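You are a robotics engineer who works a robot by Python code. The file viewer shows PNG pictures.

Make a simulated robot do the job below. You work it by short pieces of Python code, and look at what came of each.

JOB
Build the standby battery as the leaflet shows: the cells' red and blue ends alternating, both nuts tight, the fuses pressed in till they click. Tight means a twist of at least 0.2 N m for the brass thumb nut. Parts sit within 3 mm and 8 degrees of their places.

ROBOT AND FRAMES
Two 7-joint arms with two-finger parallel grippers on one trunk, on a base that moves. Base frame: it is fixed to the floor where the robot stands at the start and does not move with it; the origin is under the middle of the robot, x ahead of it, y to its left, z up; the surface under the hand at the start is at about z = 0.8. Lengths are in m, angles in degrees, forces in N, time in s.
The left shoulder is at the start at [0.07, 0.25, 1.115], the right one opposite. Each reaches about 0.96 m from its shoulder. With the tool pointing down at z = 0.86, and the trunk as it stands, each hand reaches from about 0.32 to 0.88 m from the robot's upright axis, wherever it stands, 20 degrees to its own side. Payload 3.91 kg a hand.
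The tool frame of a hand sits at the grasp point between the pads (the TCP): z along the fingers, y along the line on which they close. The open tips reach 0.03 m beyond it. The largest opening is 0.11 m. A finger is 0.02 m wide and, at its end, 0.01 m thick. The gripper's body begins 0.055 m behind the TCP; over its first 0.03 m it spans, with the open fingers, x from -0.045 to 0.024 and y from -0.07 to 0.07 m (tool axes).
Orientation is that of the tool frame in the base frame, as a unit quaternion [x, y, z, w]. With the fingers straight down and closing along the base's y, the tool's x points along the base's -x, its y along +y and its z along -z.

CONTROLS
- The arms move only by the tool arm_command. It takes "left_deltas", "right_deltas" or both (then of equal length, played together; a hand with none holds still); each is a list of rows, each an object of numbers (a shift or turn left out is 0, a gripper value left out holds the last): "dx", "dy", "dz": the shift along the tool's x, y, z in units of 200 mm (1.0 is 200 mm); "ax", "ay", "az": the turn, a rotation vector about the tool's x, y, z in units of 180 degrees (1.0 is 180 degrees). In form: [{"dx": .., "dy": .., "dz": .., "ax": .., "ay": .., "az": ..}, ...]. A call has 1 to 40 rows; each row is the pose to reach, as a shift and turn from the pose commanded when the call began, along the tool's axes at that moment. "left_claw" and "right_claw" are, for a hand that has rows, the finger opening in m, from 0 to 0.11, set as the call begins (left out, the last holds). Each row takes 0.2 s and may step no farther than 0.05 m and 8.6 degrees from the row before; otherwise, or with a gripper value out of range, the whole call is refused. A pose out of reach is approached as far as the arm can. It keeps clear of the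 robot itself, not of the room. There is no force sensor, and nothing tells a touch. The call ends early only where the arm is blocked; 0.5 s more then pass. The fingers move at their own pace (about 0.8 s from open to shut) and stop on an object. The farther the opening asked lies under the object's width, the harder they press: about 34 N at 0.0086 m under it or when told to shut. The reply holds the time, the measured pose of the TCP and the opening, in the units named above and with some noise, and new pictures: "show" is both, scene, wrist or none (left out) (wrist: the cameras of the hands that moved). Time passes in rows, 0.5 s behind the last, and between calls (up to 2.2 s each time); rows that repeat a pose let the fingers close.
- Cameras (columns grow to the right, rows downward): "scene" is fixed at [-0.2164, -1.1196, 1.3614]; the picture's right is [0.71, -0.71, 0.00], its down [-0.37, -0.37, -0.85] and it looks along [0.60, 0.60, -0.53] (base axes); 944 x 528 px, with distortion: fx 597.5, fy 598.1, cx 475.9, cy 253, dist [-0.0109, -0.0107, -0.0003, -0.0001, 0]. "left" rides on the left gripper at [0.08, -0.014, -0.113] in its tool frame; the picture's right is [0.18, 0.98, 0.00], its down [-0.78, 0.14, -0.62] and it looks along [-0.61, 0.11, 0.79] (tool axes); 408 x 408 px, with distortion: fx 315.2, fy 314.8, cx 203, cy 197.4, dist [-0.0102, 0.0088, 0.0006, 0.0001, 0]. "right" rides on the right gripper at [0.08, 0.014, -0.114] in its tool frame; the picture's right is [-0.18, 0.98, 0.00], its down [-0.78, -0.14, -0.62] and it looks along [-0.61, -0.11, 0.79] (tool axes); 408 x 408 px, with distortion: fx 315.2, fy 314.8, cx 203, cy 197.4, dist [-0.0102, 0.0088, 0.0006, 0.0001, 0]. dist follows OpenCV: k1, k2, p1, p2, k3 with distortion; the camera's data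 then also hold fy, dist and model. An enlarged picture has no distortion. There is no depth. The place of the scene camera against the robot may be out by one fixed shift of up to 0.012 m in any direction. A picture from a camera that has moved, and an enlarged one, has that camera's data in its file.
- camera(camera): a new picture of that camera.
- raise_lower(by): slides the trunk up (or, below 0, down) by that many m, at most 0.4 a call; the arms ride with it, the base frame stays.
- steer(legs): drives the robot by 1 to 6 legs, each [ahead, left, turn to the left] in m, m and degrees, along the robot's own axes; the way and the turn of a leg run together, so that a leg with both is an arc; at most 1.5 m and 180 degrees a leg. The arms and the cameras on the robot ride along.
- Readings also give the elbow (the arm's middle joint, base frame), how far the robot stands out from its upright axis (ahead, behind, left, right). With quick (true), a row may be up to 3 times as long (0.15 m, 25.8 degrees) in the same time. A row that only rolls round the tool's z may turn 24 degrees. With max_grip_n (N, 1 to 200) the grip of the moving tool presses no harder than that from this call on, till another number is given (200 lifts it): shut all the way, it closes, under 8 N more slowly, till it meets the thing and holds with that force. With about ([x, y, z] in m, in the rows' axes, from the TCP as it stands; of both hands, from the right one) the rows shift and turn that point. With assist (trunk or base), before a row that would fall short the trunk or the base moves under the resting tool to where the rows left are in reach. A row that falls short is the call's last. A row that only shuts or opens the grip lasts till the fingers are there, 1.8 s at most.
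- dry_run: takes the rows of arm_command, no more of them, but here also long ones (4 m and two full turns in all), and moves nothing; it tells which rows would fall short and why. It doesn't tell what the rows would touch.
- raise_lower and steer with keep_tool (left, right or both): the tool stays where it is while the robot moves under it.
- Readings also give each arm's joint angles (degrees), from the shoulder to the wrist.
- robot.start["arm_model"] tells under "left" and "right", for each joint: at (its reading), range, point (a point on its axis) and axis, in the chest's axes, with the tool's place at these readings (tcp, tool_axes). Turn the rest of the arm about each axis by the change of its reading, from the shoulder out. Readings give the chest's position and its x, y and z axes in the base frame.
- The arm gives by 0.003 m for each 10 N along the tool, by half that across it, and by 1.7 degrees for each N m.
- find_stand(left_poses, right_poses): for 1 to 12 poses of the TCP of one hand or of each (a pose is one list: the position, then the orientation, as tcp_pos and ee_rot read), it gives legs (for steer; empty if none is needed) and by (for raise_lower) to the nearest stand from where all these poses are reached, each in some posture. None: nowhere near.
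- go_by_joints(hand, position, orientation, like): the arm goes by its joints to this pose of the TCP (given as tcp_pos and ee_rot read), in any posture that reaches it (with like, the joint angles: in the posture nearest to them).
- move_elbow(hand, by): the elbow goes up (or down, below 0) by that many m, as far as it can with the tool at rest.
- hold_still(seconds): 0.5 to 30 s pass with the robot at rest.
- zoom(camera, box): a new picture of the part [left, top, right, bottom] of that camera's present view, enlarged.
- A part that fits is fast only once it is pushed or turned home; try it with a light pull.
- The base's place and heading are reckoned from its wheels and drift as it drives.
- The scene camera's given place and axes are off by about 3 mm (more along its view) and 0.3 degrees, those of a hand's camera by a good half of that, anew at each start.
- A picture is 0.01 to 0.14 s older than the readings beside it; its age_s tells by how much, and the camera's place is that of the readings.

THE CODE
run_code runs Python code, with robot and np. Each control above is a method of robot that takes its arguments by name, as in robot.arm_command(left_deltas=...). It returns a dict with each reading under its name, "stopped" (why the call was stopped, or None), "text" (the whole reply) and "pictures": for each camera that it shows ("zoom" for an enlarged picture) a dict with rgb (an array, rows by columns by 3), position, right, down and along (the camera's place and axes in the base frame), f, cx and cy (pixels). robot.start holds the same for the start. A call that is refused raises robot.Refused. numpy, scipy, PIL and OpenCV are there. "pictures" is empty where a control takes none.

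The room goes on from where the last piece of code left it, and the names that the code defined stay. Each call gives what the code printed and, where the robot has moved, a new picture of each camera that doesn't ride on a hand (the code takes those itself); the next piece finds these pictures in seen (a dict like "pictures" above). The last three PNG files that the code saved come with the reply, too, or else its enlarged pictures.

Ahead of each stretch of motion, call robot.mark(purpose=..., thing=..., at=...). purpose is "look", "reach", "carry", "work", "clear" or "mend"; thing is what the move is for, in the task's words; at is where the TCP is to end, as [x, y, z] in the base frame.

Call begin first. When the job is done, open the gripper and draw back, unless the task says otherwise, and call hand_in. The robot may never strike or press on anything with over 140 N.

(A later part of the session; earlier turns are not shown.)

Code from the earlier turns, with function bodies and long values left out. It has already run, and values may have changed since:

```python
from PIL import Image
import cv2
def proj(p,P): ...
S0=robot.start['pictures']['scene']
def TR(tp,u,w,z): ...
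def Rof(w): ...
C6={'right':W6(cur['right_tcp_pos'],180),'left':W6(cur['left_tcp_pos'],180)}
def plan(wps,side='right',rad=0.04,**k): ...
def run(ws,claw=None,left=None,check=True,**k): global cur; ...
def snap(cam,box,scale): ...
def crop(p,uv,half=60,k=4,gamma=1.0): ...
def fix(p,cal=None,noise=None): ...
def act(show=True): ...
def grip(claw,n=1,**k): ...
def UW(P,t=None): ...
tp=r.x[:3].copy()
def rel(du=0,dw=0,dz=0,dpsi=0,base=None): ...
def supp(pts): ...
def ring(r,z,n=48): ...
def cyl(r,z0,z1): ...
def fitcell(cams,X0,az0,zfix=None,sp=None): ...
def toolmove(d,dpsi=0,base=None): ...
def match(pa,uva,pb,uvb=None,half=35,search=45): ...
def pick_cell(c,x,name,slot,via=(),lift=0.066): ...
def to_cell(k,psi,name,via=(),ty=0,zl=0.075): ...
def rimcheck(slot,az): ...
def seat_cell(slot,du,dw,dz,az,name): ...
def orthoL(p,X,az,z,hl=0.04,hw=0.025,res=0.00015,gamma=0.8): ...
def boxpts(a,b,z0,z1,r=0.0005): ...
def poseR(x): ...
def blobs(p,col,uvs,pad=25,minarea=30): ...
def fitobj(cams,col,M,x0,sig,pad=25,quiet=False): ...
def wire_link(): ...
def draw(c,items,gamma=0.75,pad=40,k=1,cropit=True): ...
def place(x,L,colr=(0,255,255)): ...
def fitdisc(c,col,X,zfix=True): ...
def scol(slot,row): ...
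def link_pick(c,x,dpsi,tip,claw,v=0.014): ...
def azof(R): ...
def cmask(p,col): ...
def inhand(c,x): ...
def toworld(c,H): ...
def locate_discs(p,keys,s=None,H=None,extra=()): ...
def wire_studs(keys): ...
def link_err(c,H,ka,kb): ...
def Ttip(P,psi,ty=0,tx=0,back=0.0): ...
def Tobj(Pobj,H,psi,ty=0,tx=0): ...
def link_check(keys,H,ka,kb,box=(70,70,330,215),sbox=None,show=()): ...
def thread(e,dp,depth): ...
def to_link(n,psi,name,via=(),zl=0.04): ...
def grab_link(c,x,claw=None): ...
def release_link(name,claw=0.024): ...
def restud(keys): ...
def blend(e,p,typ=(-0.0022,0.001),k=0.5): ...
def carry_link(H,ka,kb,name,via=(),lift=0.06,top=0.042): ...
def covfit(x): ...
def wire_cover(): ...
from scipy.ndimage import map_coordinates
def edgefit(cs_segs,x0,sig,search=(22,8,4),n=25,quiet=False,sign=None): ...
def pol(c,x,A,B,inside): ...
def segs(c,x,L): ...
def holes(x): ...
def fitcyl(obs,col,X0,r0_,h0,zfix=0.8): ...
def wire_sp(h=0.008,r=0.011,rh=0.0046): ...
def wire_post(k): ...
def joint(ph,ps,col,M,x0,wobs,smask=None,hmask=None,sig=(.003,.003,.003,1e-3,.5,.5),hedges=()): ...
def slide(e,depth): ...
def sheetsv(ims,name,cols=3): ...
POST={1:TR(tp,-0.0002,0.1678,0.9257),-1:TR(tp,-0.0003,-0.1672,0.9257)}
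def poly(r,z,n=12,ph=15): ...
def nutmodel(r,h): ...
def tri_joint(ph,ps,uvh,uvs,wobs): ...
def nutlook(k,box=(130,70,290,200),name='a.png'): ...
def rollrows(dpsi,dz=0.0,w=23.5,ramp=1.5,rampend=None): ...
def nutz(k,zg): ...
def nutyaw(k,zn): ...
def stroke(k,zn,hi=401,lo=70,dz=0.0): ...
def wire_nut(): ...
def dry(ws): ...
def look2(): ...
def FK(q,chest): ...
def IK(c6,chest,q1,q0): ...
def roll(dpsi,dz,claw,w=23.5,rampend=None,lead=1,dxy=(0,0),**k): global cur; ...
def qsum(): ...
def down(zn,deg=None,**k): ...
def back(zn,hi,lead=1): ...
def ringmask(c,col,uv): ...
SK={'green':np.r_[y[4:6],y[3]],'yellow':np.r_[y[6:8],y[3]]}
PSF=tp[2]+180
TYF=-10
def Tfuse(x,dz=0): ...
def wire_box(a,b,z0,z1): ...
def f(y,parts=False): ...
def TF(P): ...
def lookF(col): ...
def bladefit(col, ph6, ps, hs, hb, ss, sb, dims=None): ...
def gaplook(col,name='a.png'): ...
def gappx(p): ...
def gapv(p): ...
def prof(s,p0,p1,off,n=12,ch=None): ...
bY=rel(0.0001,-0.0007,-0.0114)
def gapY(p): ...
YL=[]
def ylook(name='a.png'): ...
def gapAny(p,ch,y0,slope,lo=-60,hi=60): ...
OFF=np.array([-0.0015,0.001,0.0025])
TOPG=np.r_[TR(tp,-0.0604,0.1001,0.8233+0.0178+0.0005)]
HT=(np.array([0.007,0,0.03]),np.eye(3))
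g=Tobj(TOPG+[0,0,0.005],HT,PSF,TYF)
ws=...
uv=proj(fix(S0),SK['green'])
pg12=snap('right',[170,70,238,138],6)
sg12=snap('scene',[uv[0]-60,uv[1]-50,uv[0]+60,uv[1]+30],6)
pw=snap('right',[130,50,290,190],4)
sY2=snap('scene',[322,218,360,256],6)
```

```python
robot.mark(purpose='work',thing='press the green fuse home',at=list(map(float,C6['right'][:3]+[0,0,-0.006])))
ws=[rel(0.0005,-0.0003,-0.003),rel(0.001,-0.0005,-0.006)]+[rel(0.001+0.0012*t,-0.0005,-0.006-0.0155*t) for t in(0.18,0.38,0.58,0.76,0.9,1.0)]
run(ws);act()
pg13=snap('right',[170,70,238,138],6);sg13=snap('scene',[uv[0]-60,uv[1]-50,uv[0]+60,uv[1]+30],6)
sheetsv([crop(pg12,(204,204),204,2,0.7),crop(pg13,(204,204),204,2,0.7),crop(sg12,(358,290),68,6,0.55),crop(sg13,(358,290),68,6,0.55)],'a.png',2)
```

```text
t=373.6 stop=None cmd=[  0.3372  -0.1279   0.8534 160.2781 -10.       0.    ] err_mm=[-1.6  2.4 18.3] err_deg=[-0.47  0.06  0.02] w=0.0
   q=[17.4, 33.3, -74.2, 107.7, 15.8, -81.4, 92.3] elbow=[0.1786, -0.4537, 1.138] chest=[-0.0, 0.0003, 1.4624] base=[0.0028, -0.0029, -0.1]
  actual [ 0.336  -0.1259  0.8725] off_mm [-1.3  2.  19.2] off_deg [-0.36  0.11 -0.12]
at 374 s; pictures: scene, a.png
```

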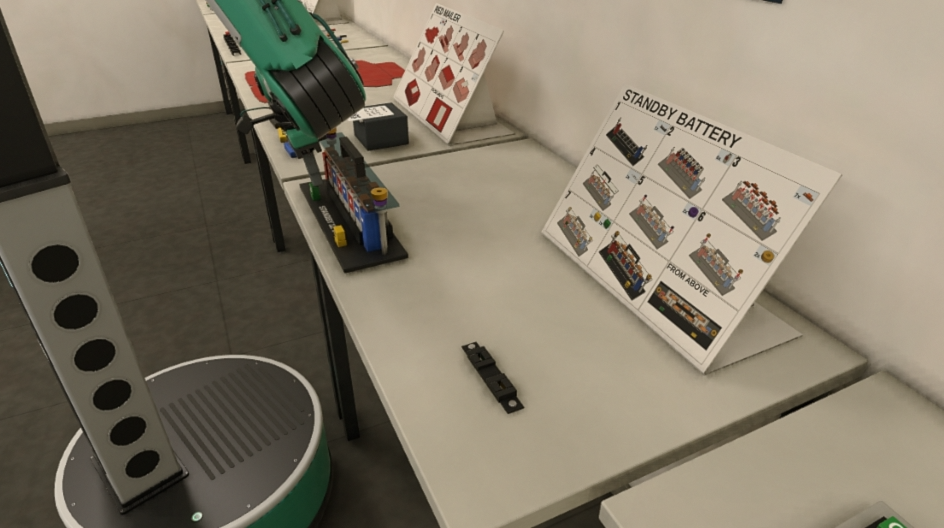

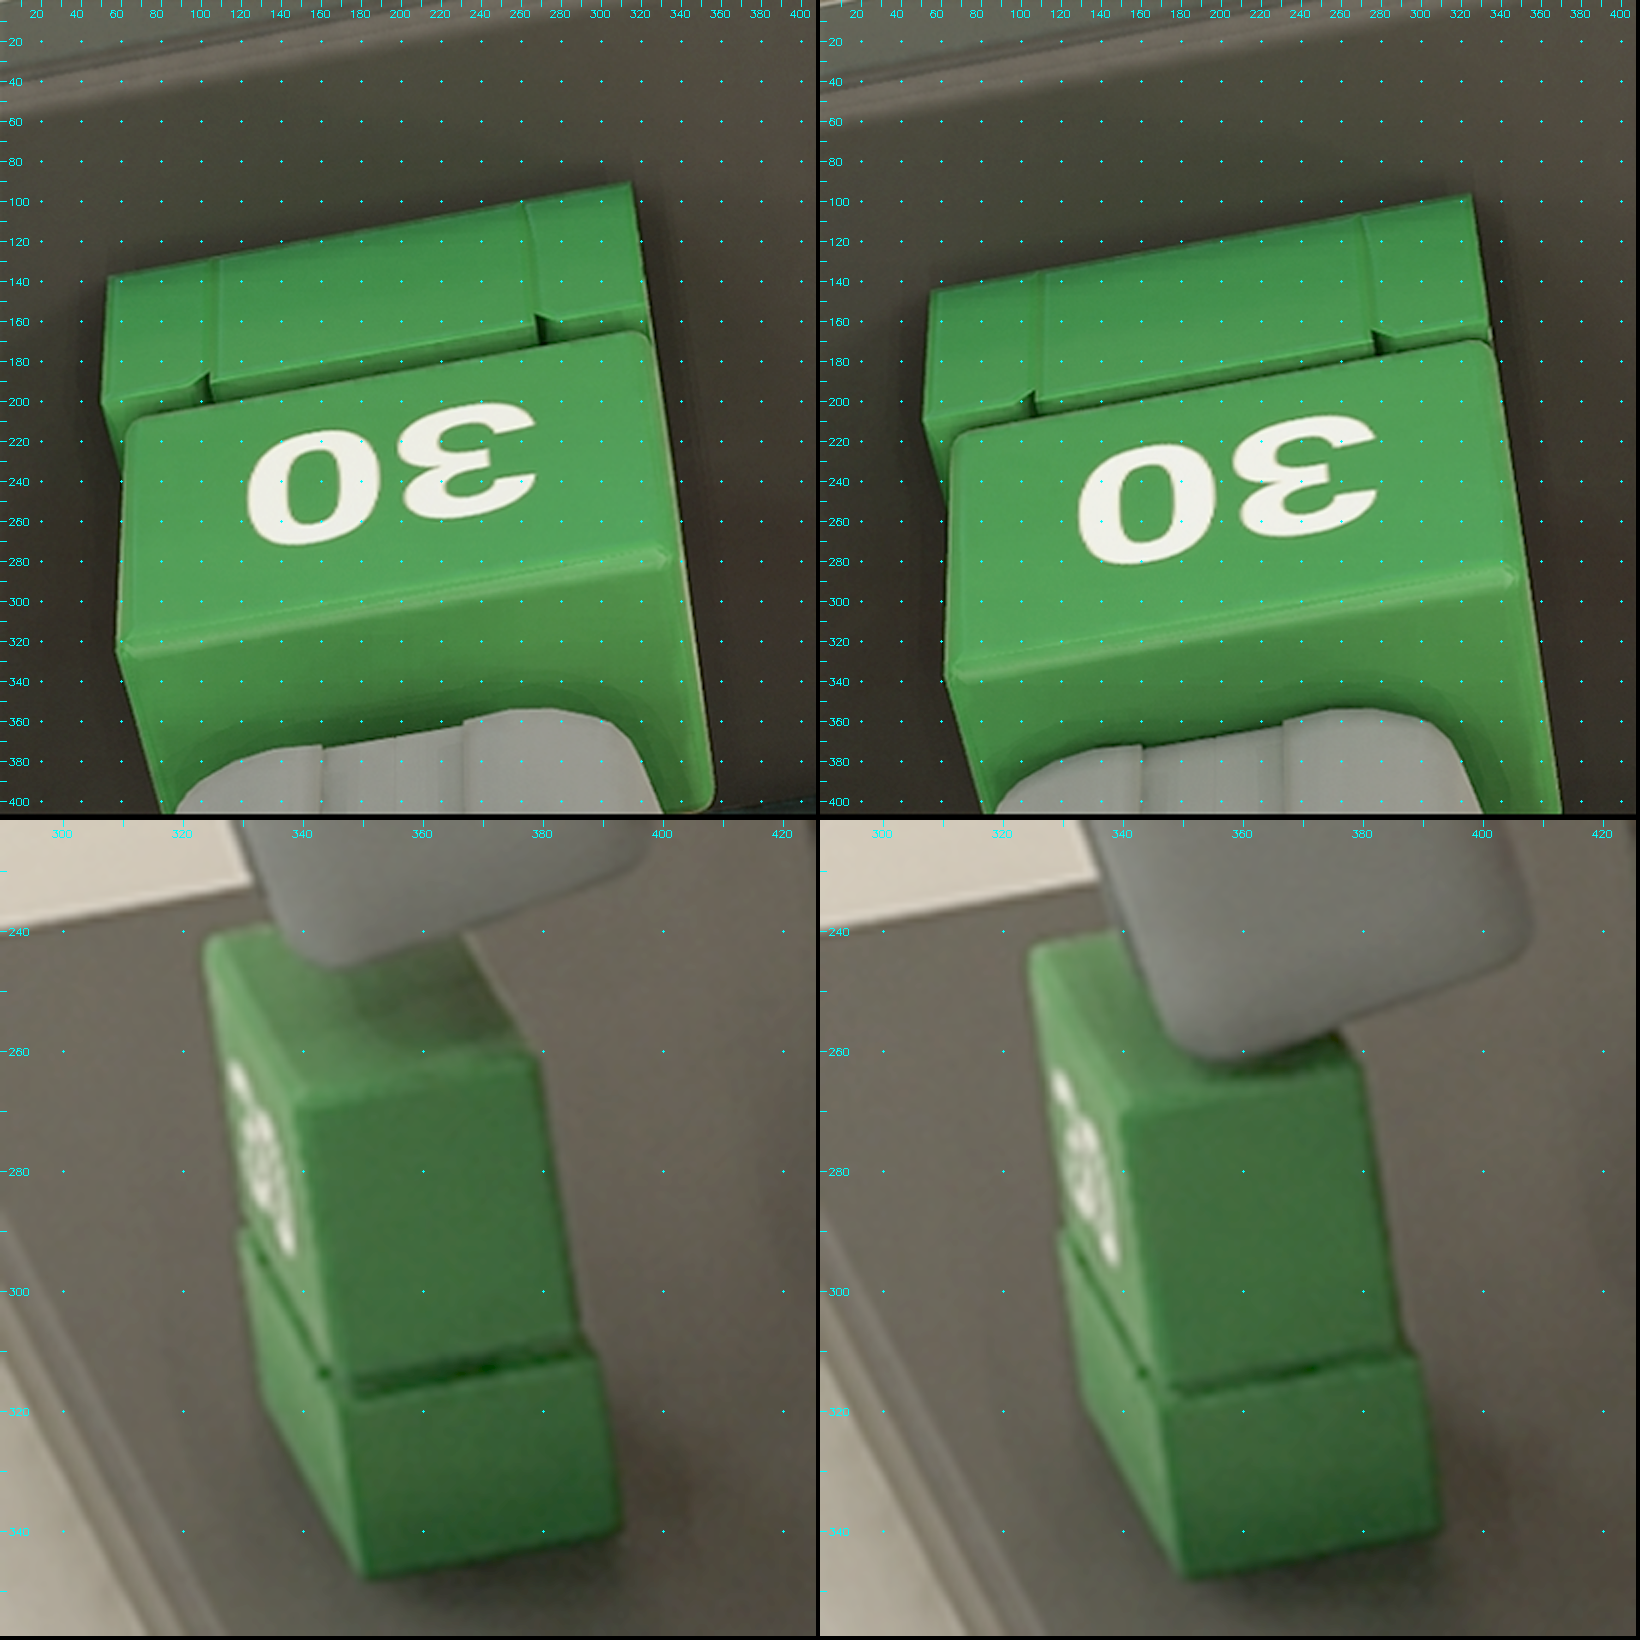

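```python
gE=Ttip(TR(tp,-0.10,0.02,1.06),PSF,TYF)
robot.mark(purpose='clear',thing='green fuse; hand clear of the battery',at=list(map(float,gE[:3])))
run([rel(-0.0005,0,0.007),rel(-0.0012,0,0.016),rel(-0.002,0,0.026),rel(-0.004,0,0.036)])
pg14=snap('right',[170,55,238,123],6)
run(plan([rel(-0.018,0,0.06),gE],rad=0.04,v=0.035,rampend=2),claw=0.08)
rE=snap('right',[0,0,408,408],3);Image.fromarray(rE['rgb']).save('a.png')
sE=snap('scene',[285,105,425,285],6);Image.fromarray((((sE['rgb']/255.)**0.8)*255).astype(np.uint8)).save('b.png')
sg14=snap('scene',[uv[0]-60,uv[1]-50,uv[0]+60,uv[1]+30],6);sY3=snap('scene',[322,218,360,256],6)
sheetsv([crop(pg14,(204,204),204,2,0.7),crop(sg14,(358,290),68,6,0.55),crop(sY3,(110,110),68,6,0.7)],'c.png',2)
```

```text
t=374.8 stop=None cmd=[  0.3335  -0.1266   0.8894 160.2781 -10.       0.    ] err_mm=[-1.4  0.1  1.4] err_deg=[-0.01 -0.02 -0.05] w=0.0
   q=[17.0, 34.4, -73.5, 111.7, 15.5, -83.9, 92.8] elbow=[0.1759, -0.462, 1.1371] chest=[0.0048, 0.0004, 1.4632] base=[0.0029, -0.0027, -0.1]
DRY right hand would fall short: row 8, 9 (row 8: joint 4 at its end (1 is at the shoulder); short by 0.015 m and 0.0 degrees; the last pose is in reach with the trunk moved by -0.4 m; with assist the robot looks for a place from which the rows are in reach)
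Traceback (most recent call last):
  File "code152", line 5, in <module>
    run(plan([rel(-0.018,0,0.06),gE],rad=0.04,v=0.035,rampend=2),claw=0.08)
    ~~~^^^^^^^^^^^^^^^^^^^^^^^^^^^^^^^^^^^^^^^^^^^^^^^^^^^^^^^^^^^^^^^^^^^^
  File "code12", line 40, in run
    if 'every row is in reach' not in d['text']: print('DRY',d['text']);raise RuntimeError('dry')
                                                                        ^^^^^^^^^^^^^^^^^^^^^^^^^
RuntimeError: dry
at 375 s; pictures: scene, 1383_zoom.png
```

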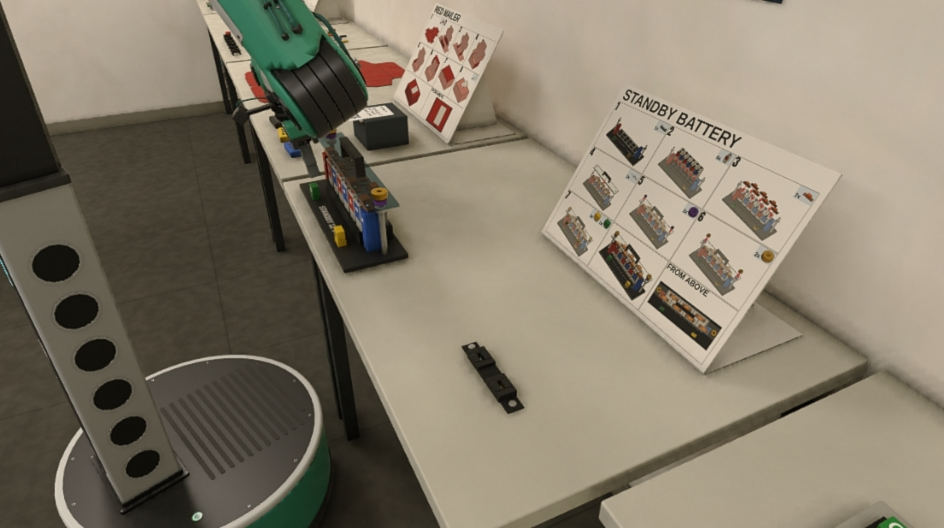

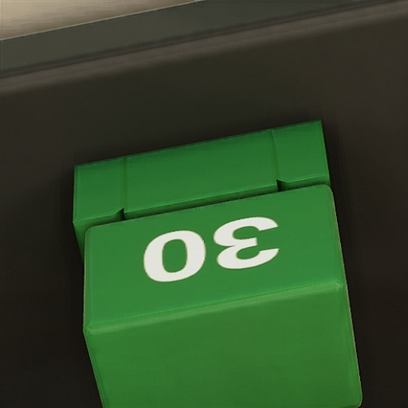

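```python
gE=Ttip(TR(tp,-0.045,0.05,1.06),PSF,-2)
robot.mark(purpose='clear',thing='hand clear of the battery',at=list(map(float,gE[:3])))
ws=plan([rel(-0.008,0,0.11),gE],rad=0.04,v=0.035,rampend=2)
for w_ in ws: print(np.round(UW(w_[:3]+OFF+Rof(w_)[:,2]*0.03),3),np.round(w_[4],1))
run(ws,claw=0.08)
rE=snap('right',[0,0,408,408],3);Image.fromarray(rE['rgb']).save('a.png')
sE=snap('scene',[285,105,425,285],6);Image.fromarray((((sE['rgb']/255.)**0.8)*255).astype(np.uint8)).save('b.png')
sg14=snap('scene',[uv[0]-60,uv[1]-50,uv[0]+60,uv[1]+30],6);sY3=snap('scene',[322,218,360,256],6)
sheetsv([crop(sg14,(358,290),68,6,0.55),crop(sY3,(110,110),68,6,0.7)],'c.png',2)
```

```text
[-0.056  0.1    0.873] -10.0
[-0.059  0.1    0.907] -10.0
[-0.061  0.099  0.94 ] -10.0
[-0.061  0.094  0.973] -9.1
[-0.057  0.082  1.003] -7.2
[-0.051  0.066  1.032] -4.6
[-0.046  0.054  1.053] -2.6
[-0.045  0.05   1.06 ] -2.0
t=376.8 stop=None cmd=[  0.3304  -0.1781   1.0875 160.2781  -2.       0.    ] err_mm=[-3.6  1.1  2. ] err_deg=[-0.17 -0.3   0.02] w=0.0805
   q=[25.1, 44.5, -58.7, 138.1, 43.3, -105.6, 93.4] elbow=[0.2048, -0.5165, 1.1993] chest=[0.0047, -0.0001, 1.4634] base=[0.0029, -0.0028, -0.1]
at 377 s; pictures: scene, a.png, b.png, c.png
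```

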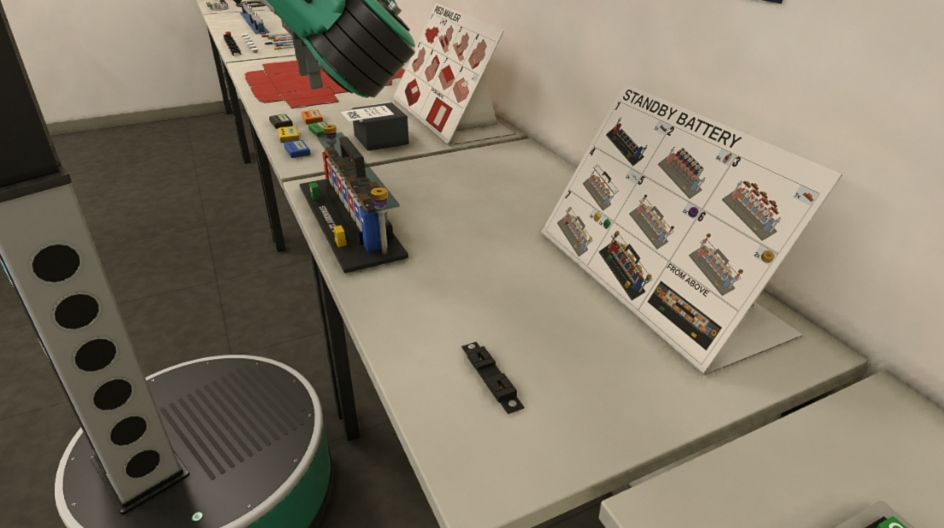

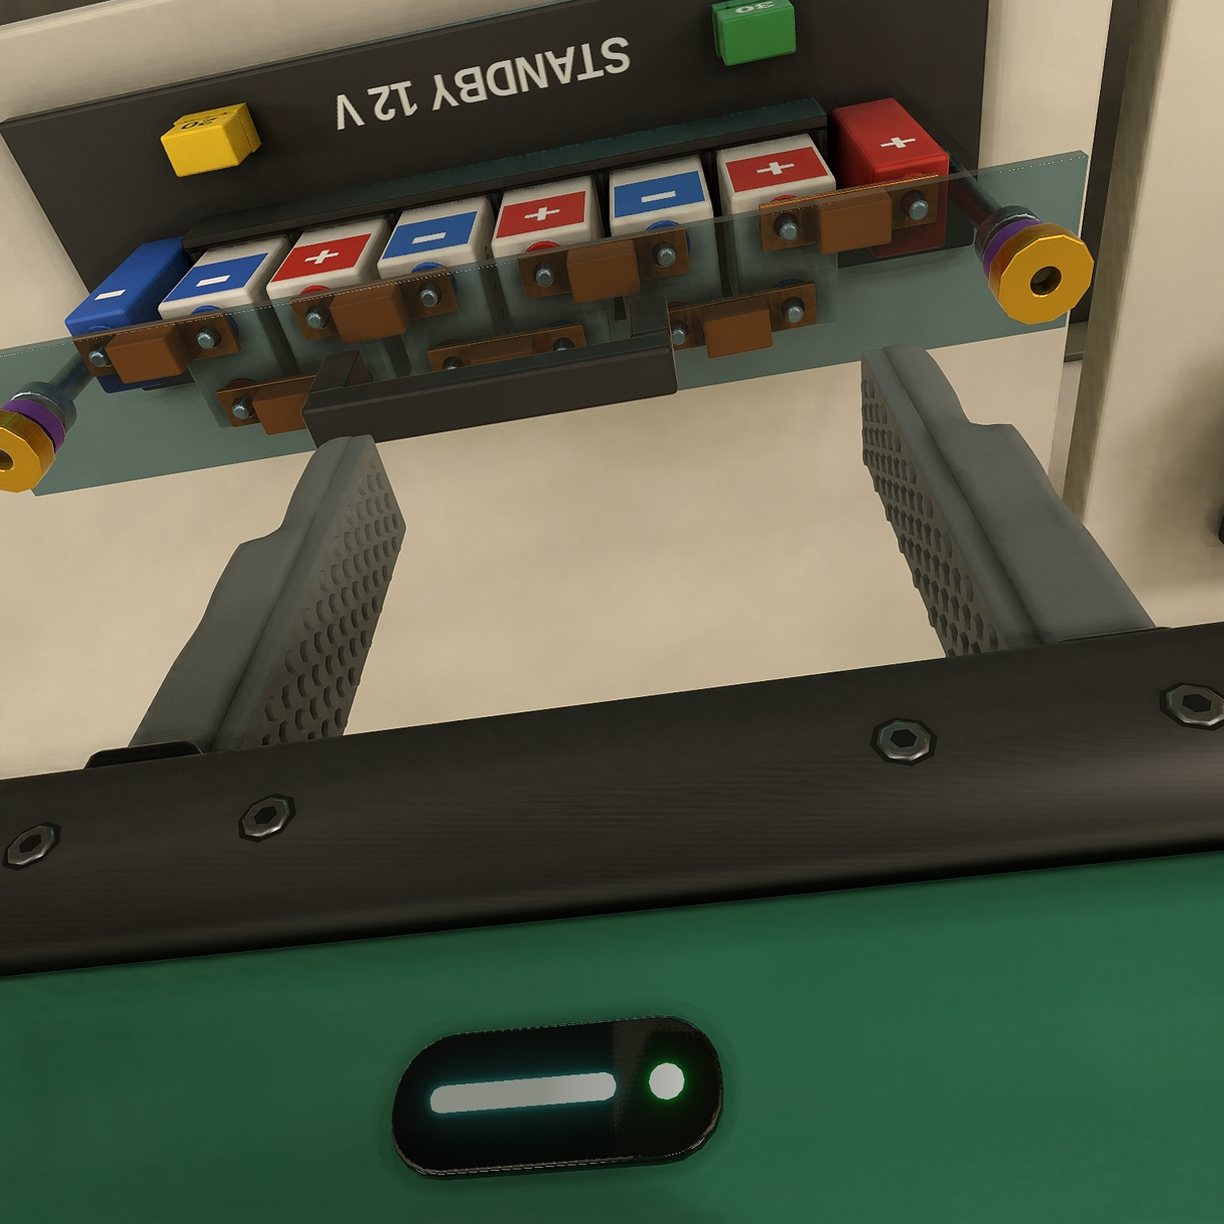

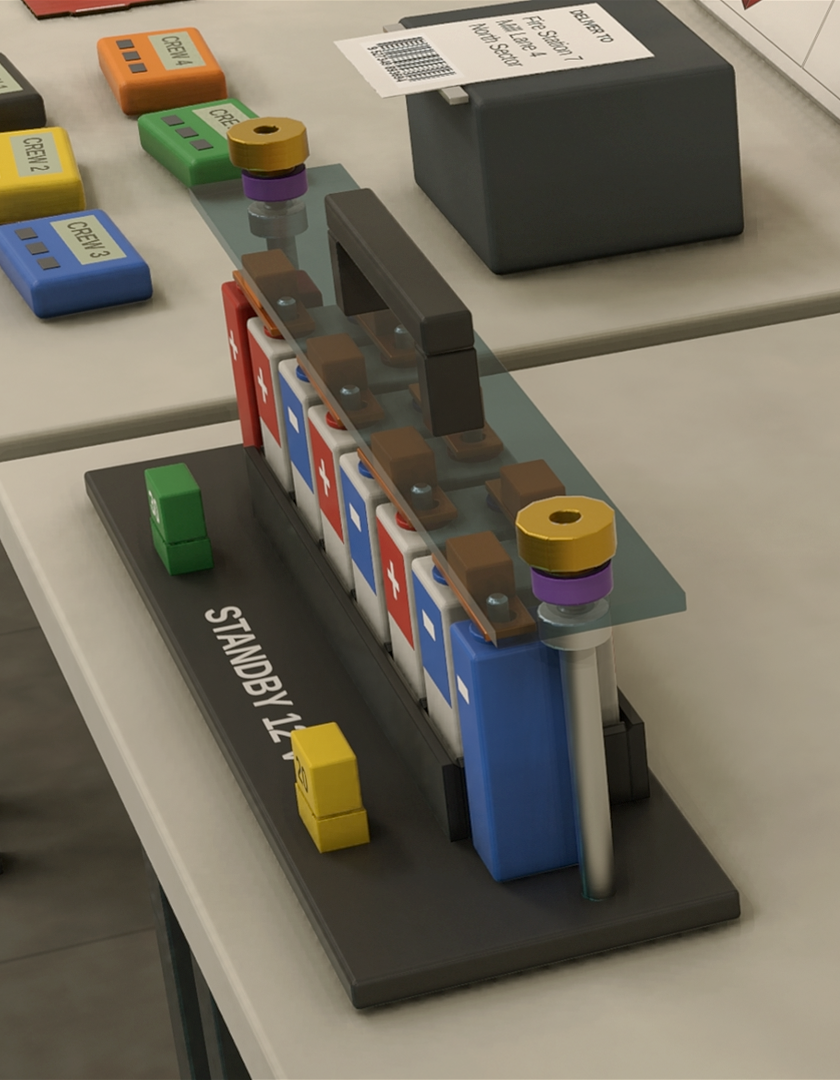

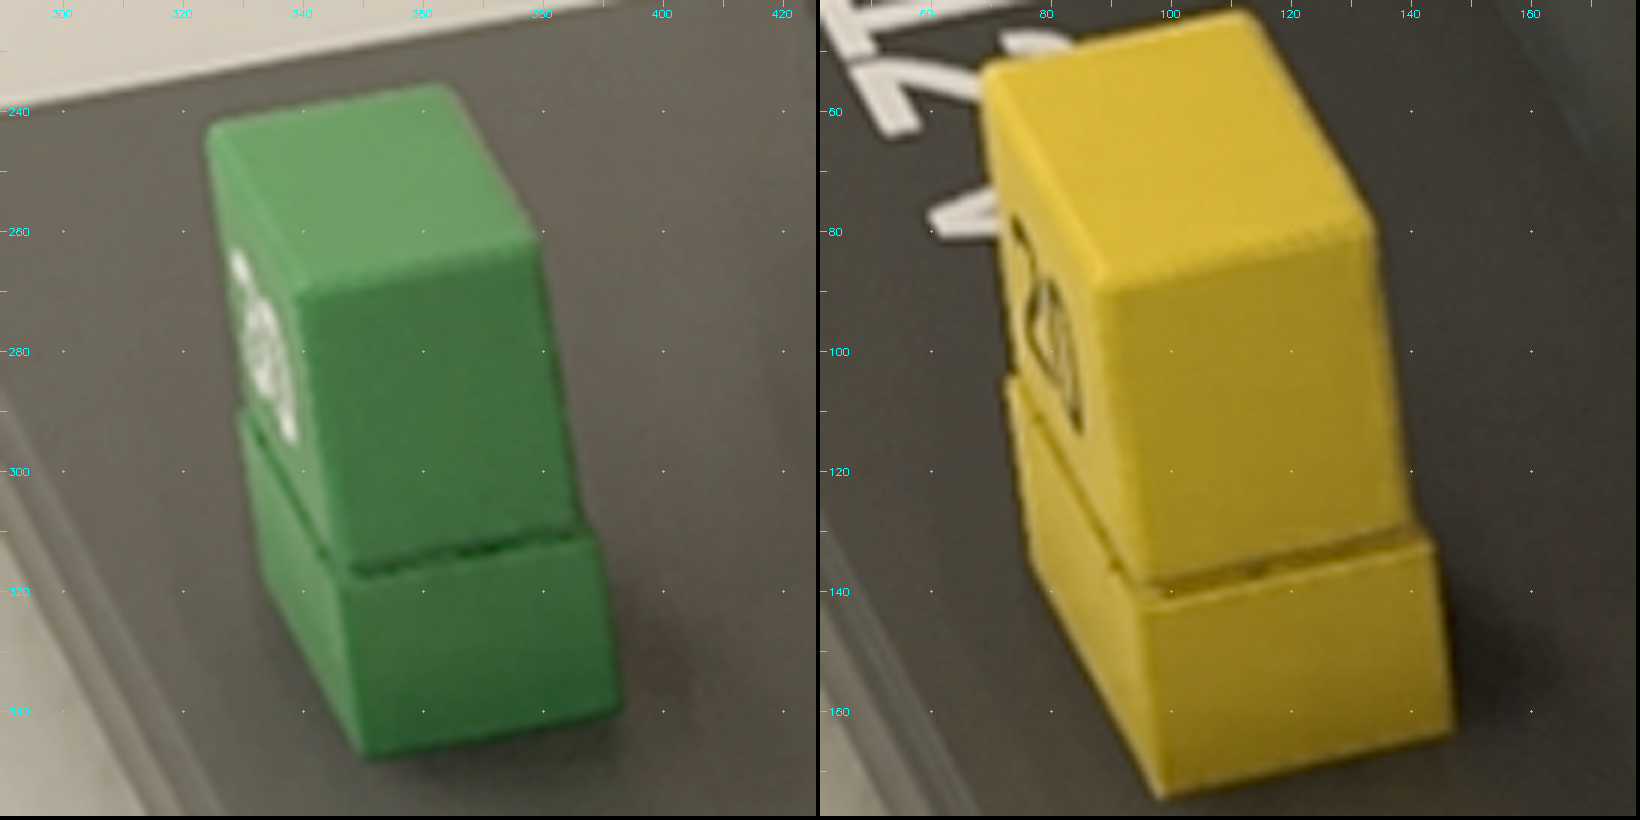

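```python
z1,s1_=nutz(1,0.9322);z2,s2_=nutz(-1,0.9322)
now=robot.camera(camera='scene')['pictures']['scene']
sheetsv([crop(s1_,proj(fix(s1_),POST[1]-[0,0,0.005]),75,5,0.7),crop(s2_,proj(fix(s2_),POST[-1]-[0,0,0.005]),75,5,0.7)],'a.png',2)
Image.fromarray(np.vstack([S0['rgb'],now['rgb']])).save('b.png')
```

```text
nut top z 0.93210 du -0.25 score 77
  nut top z 0.93210 du -0.50 score 84
at 377 s; pictures: a.png, b.png
```

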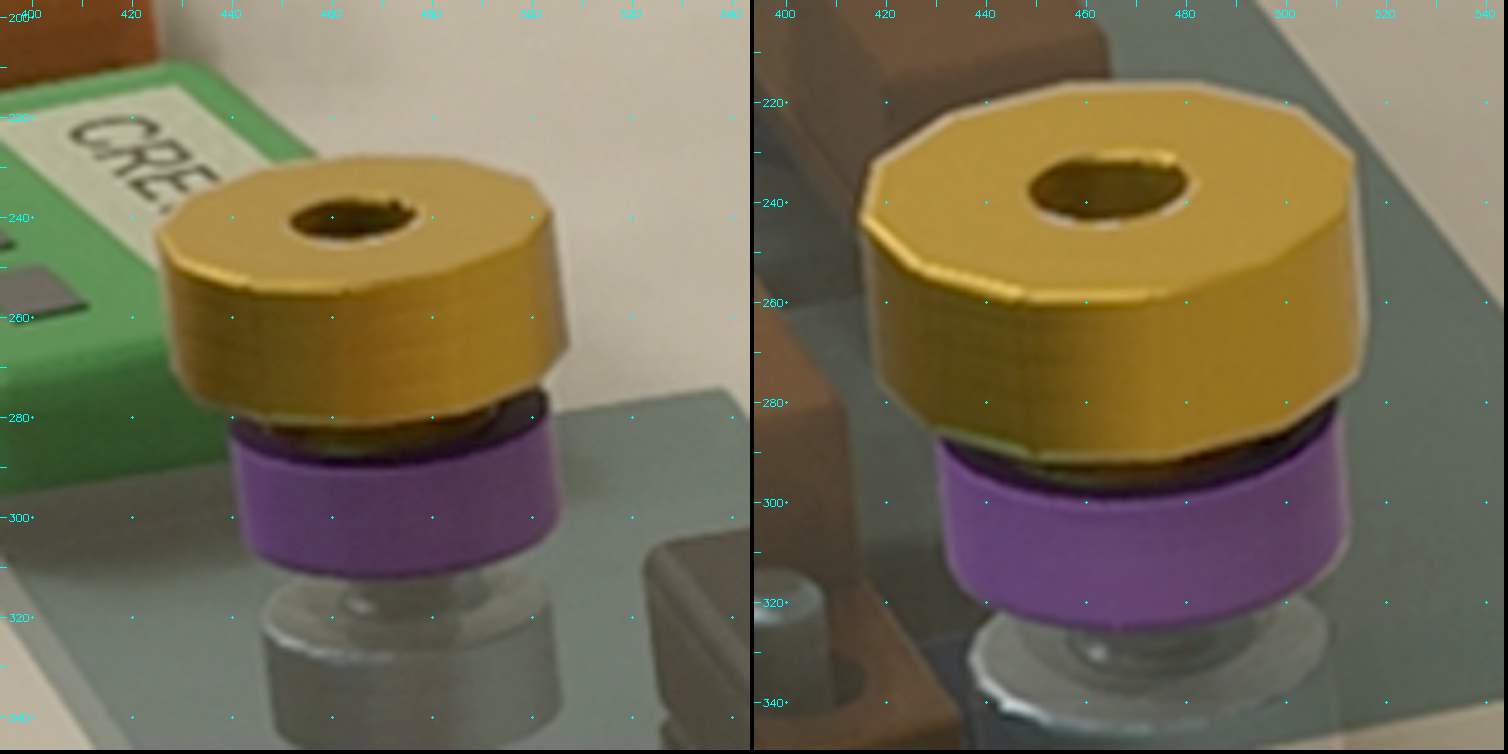

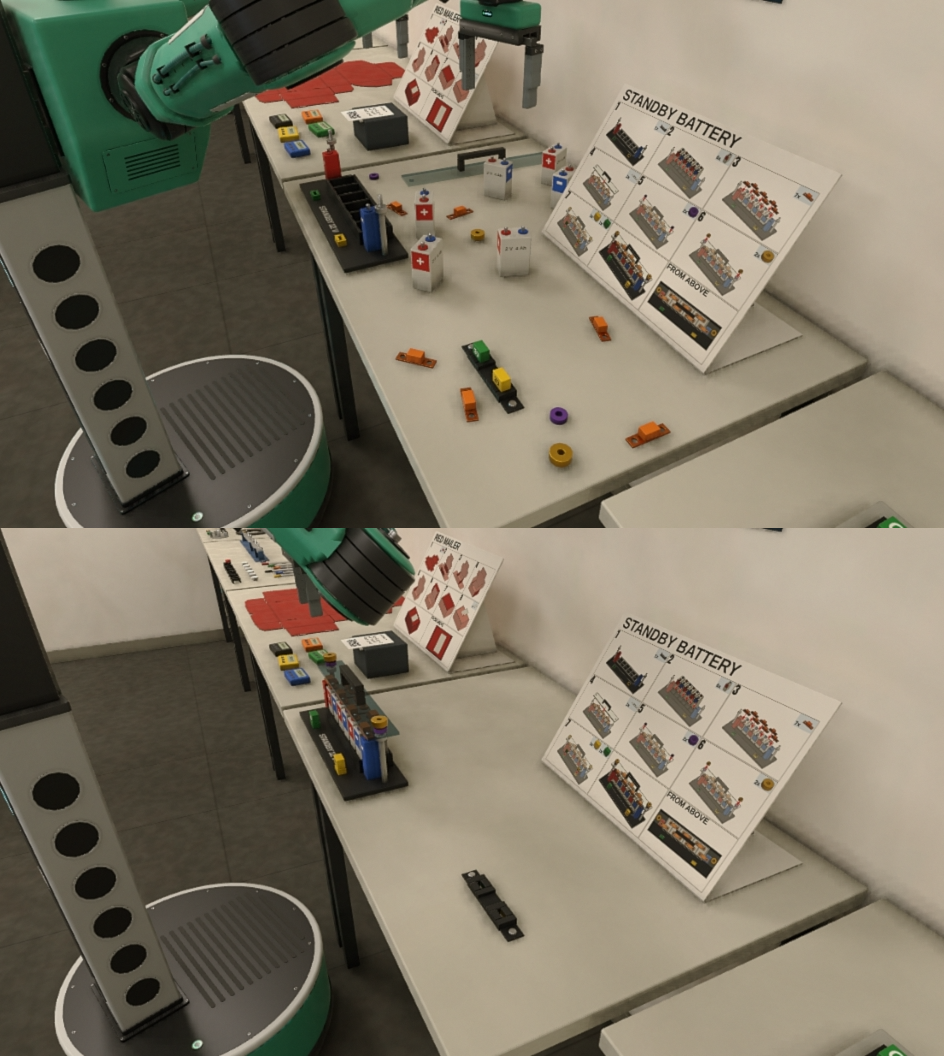

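Request:
hand_in()

```text
Handed in.
```

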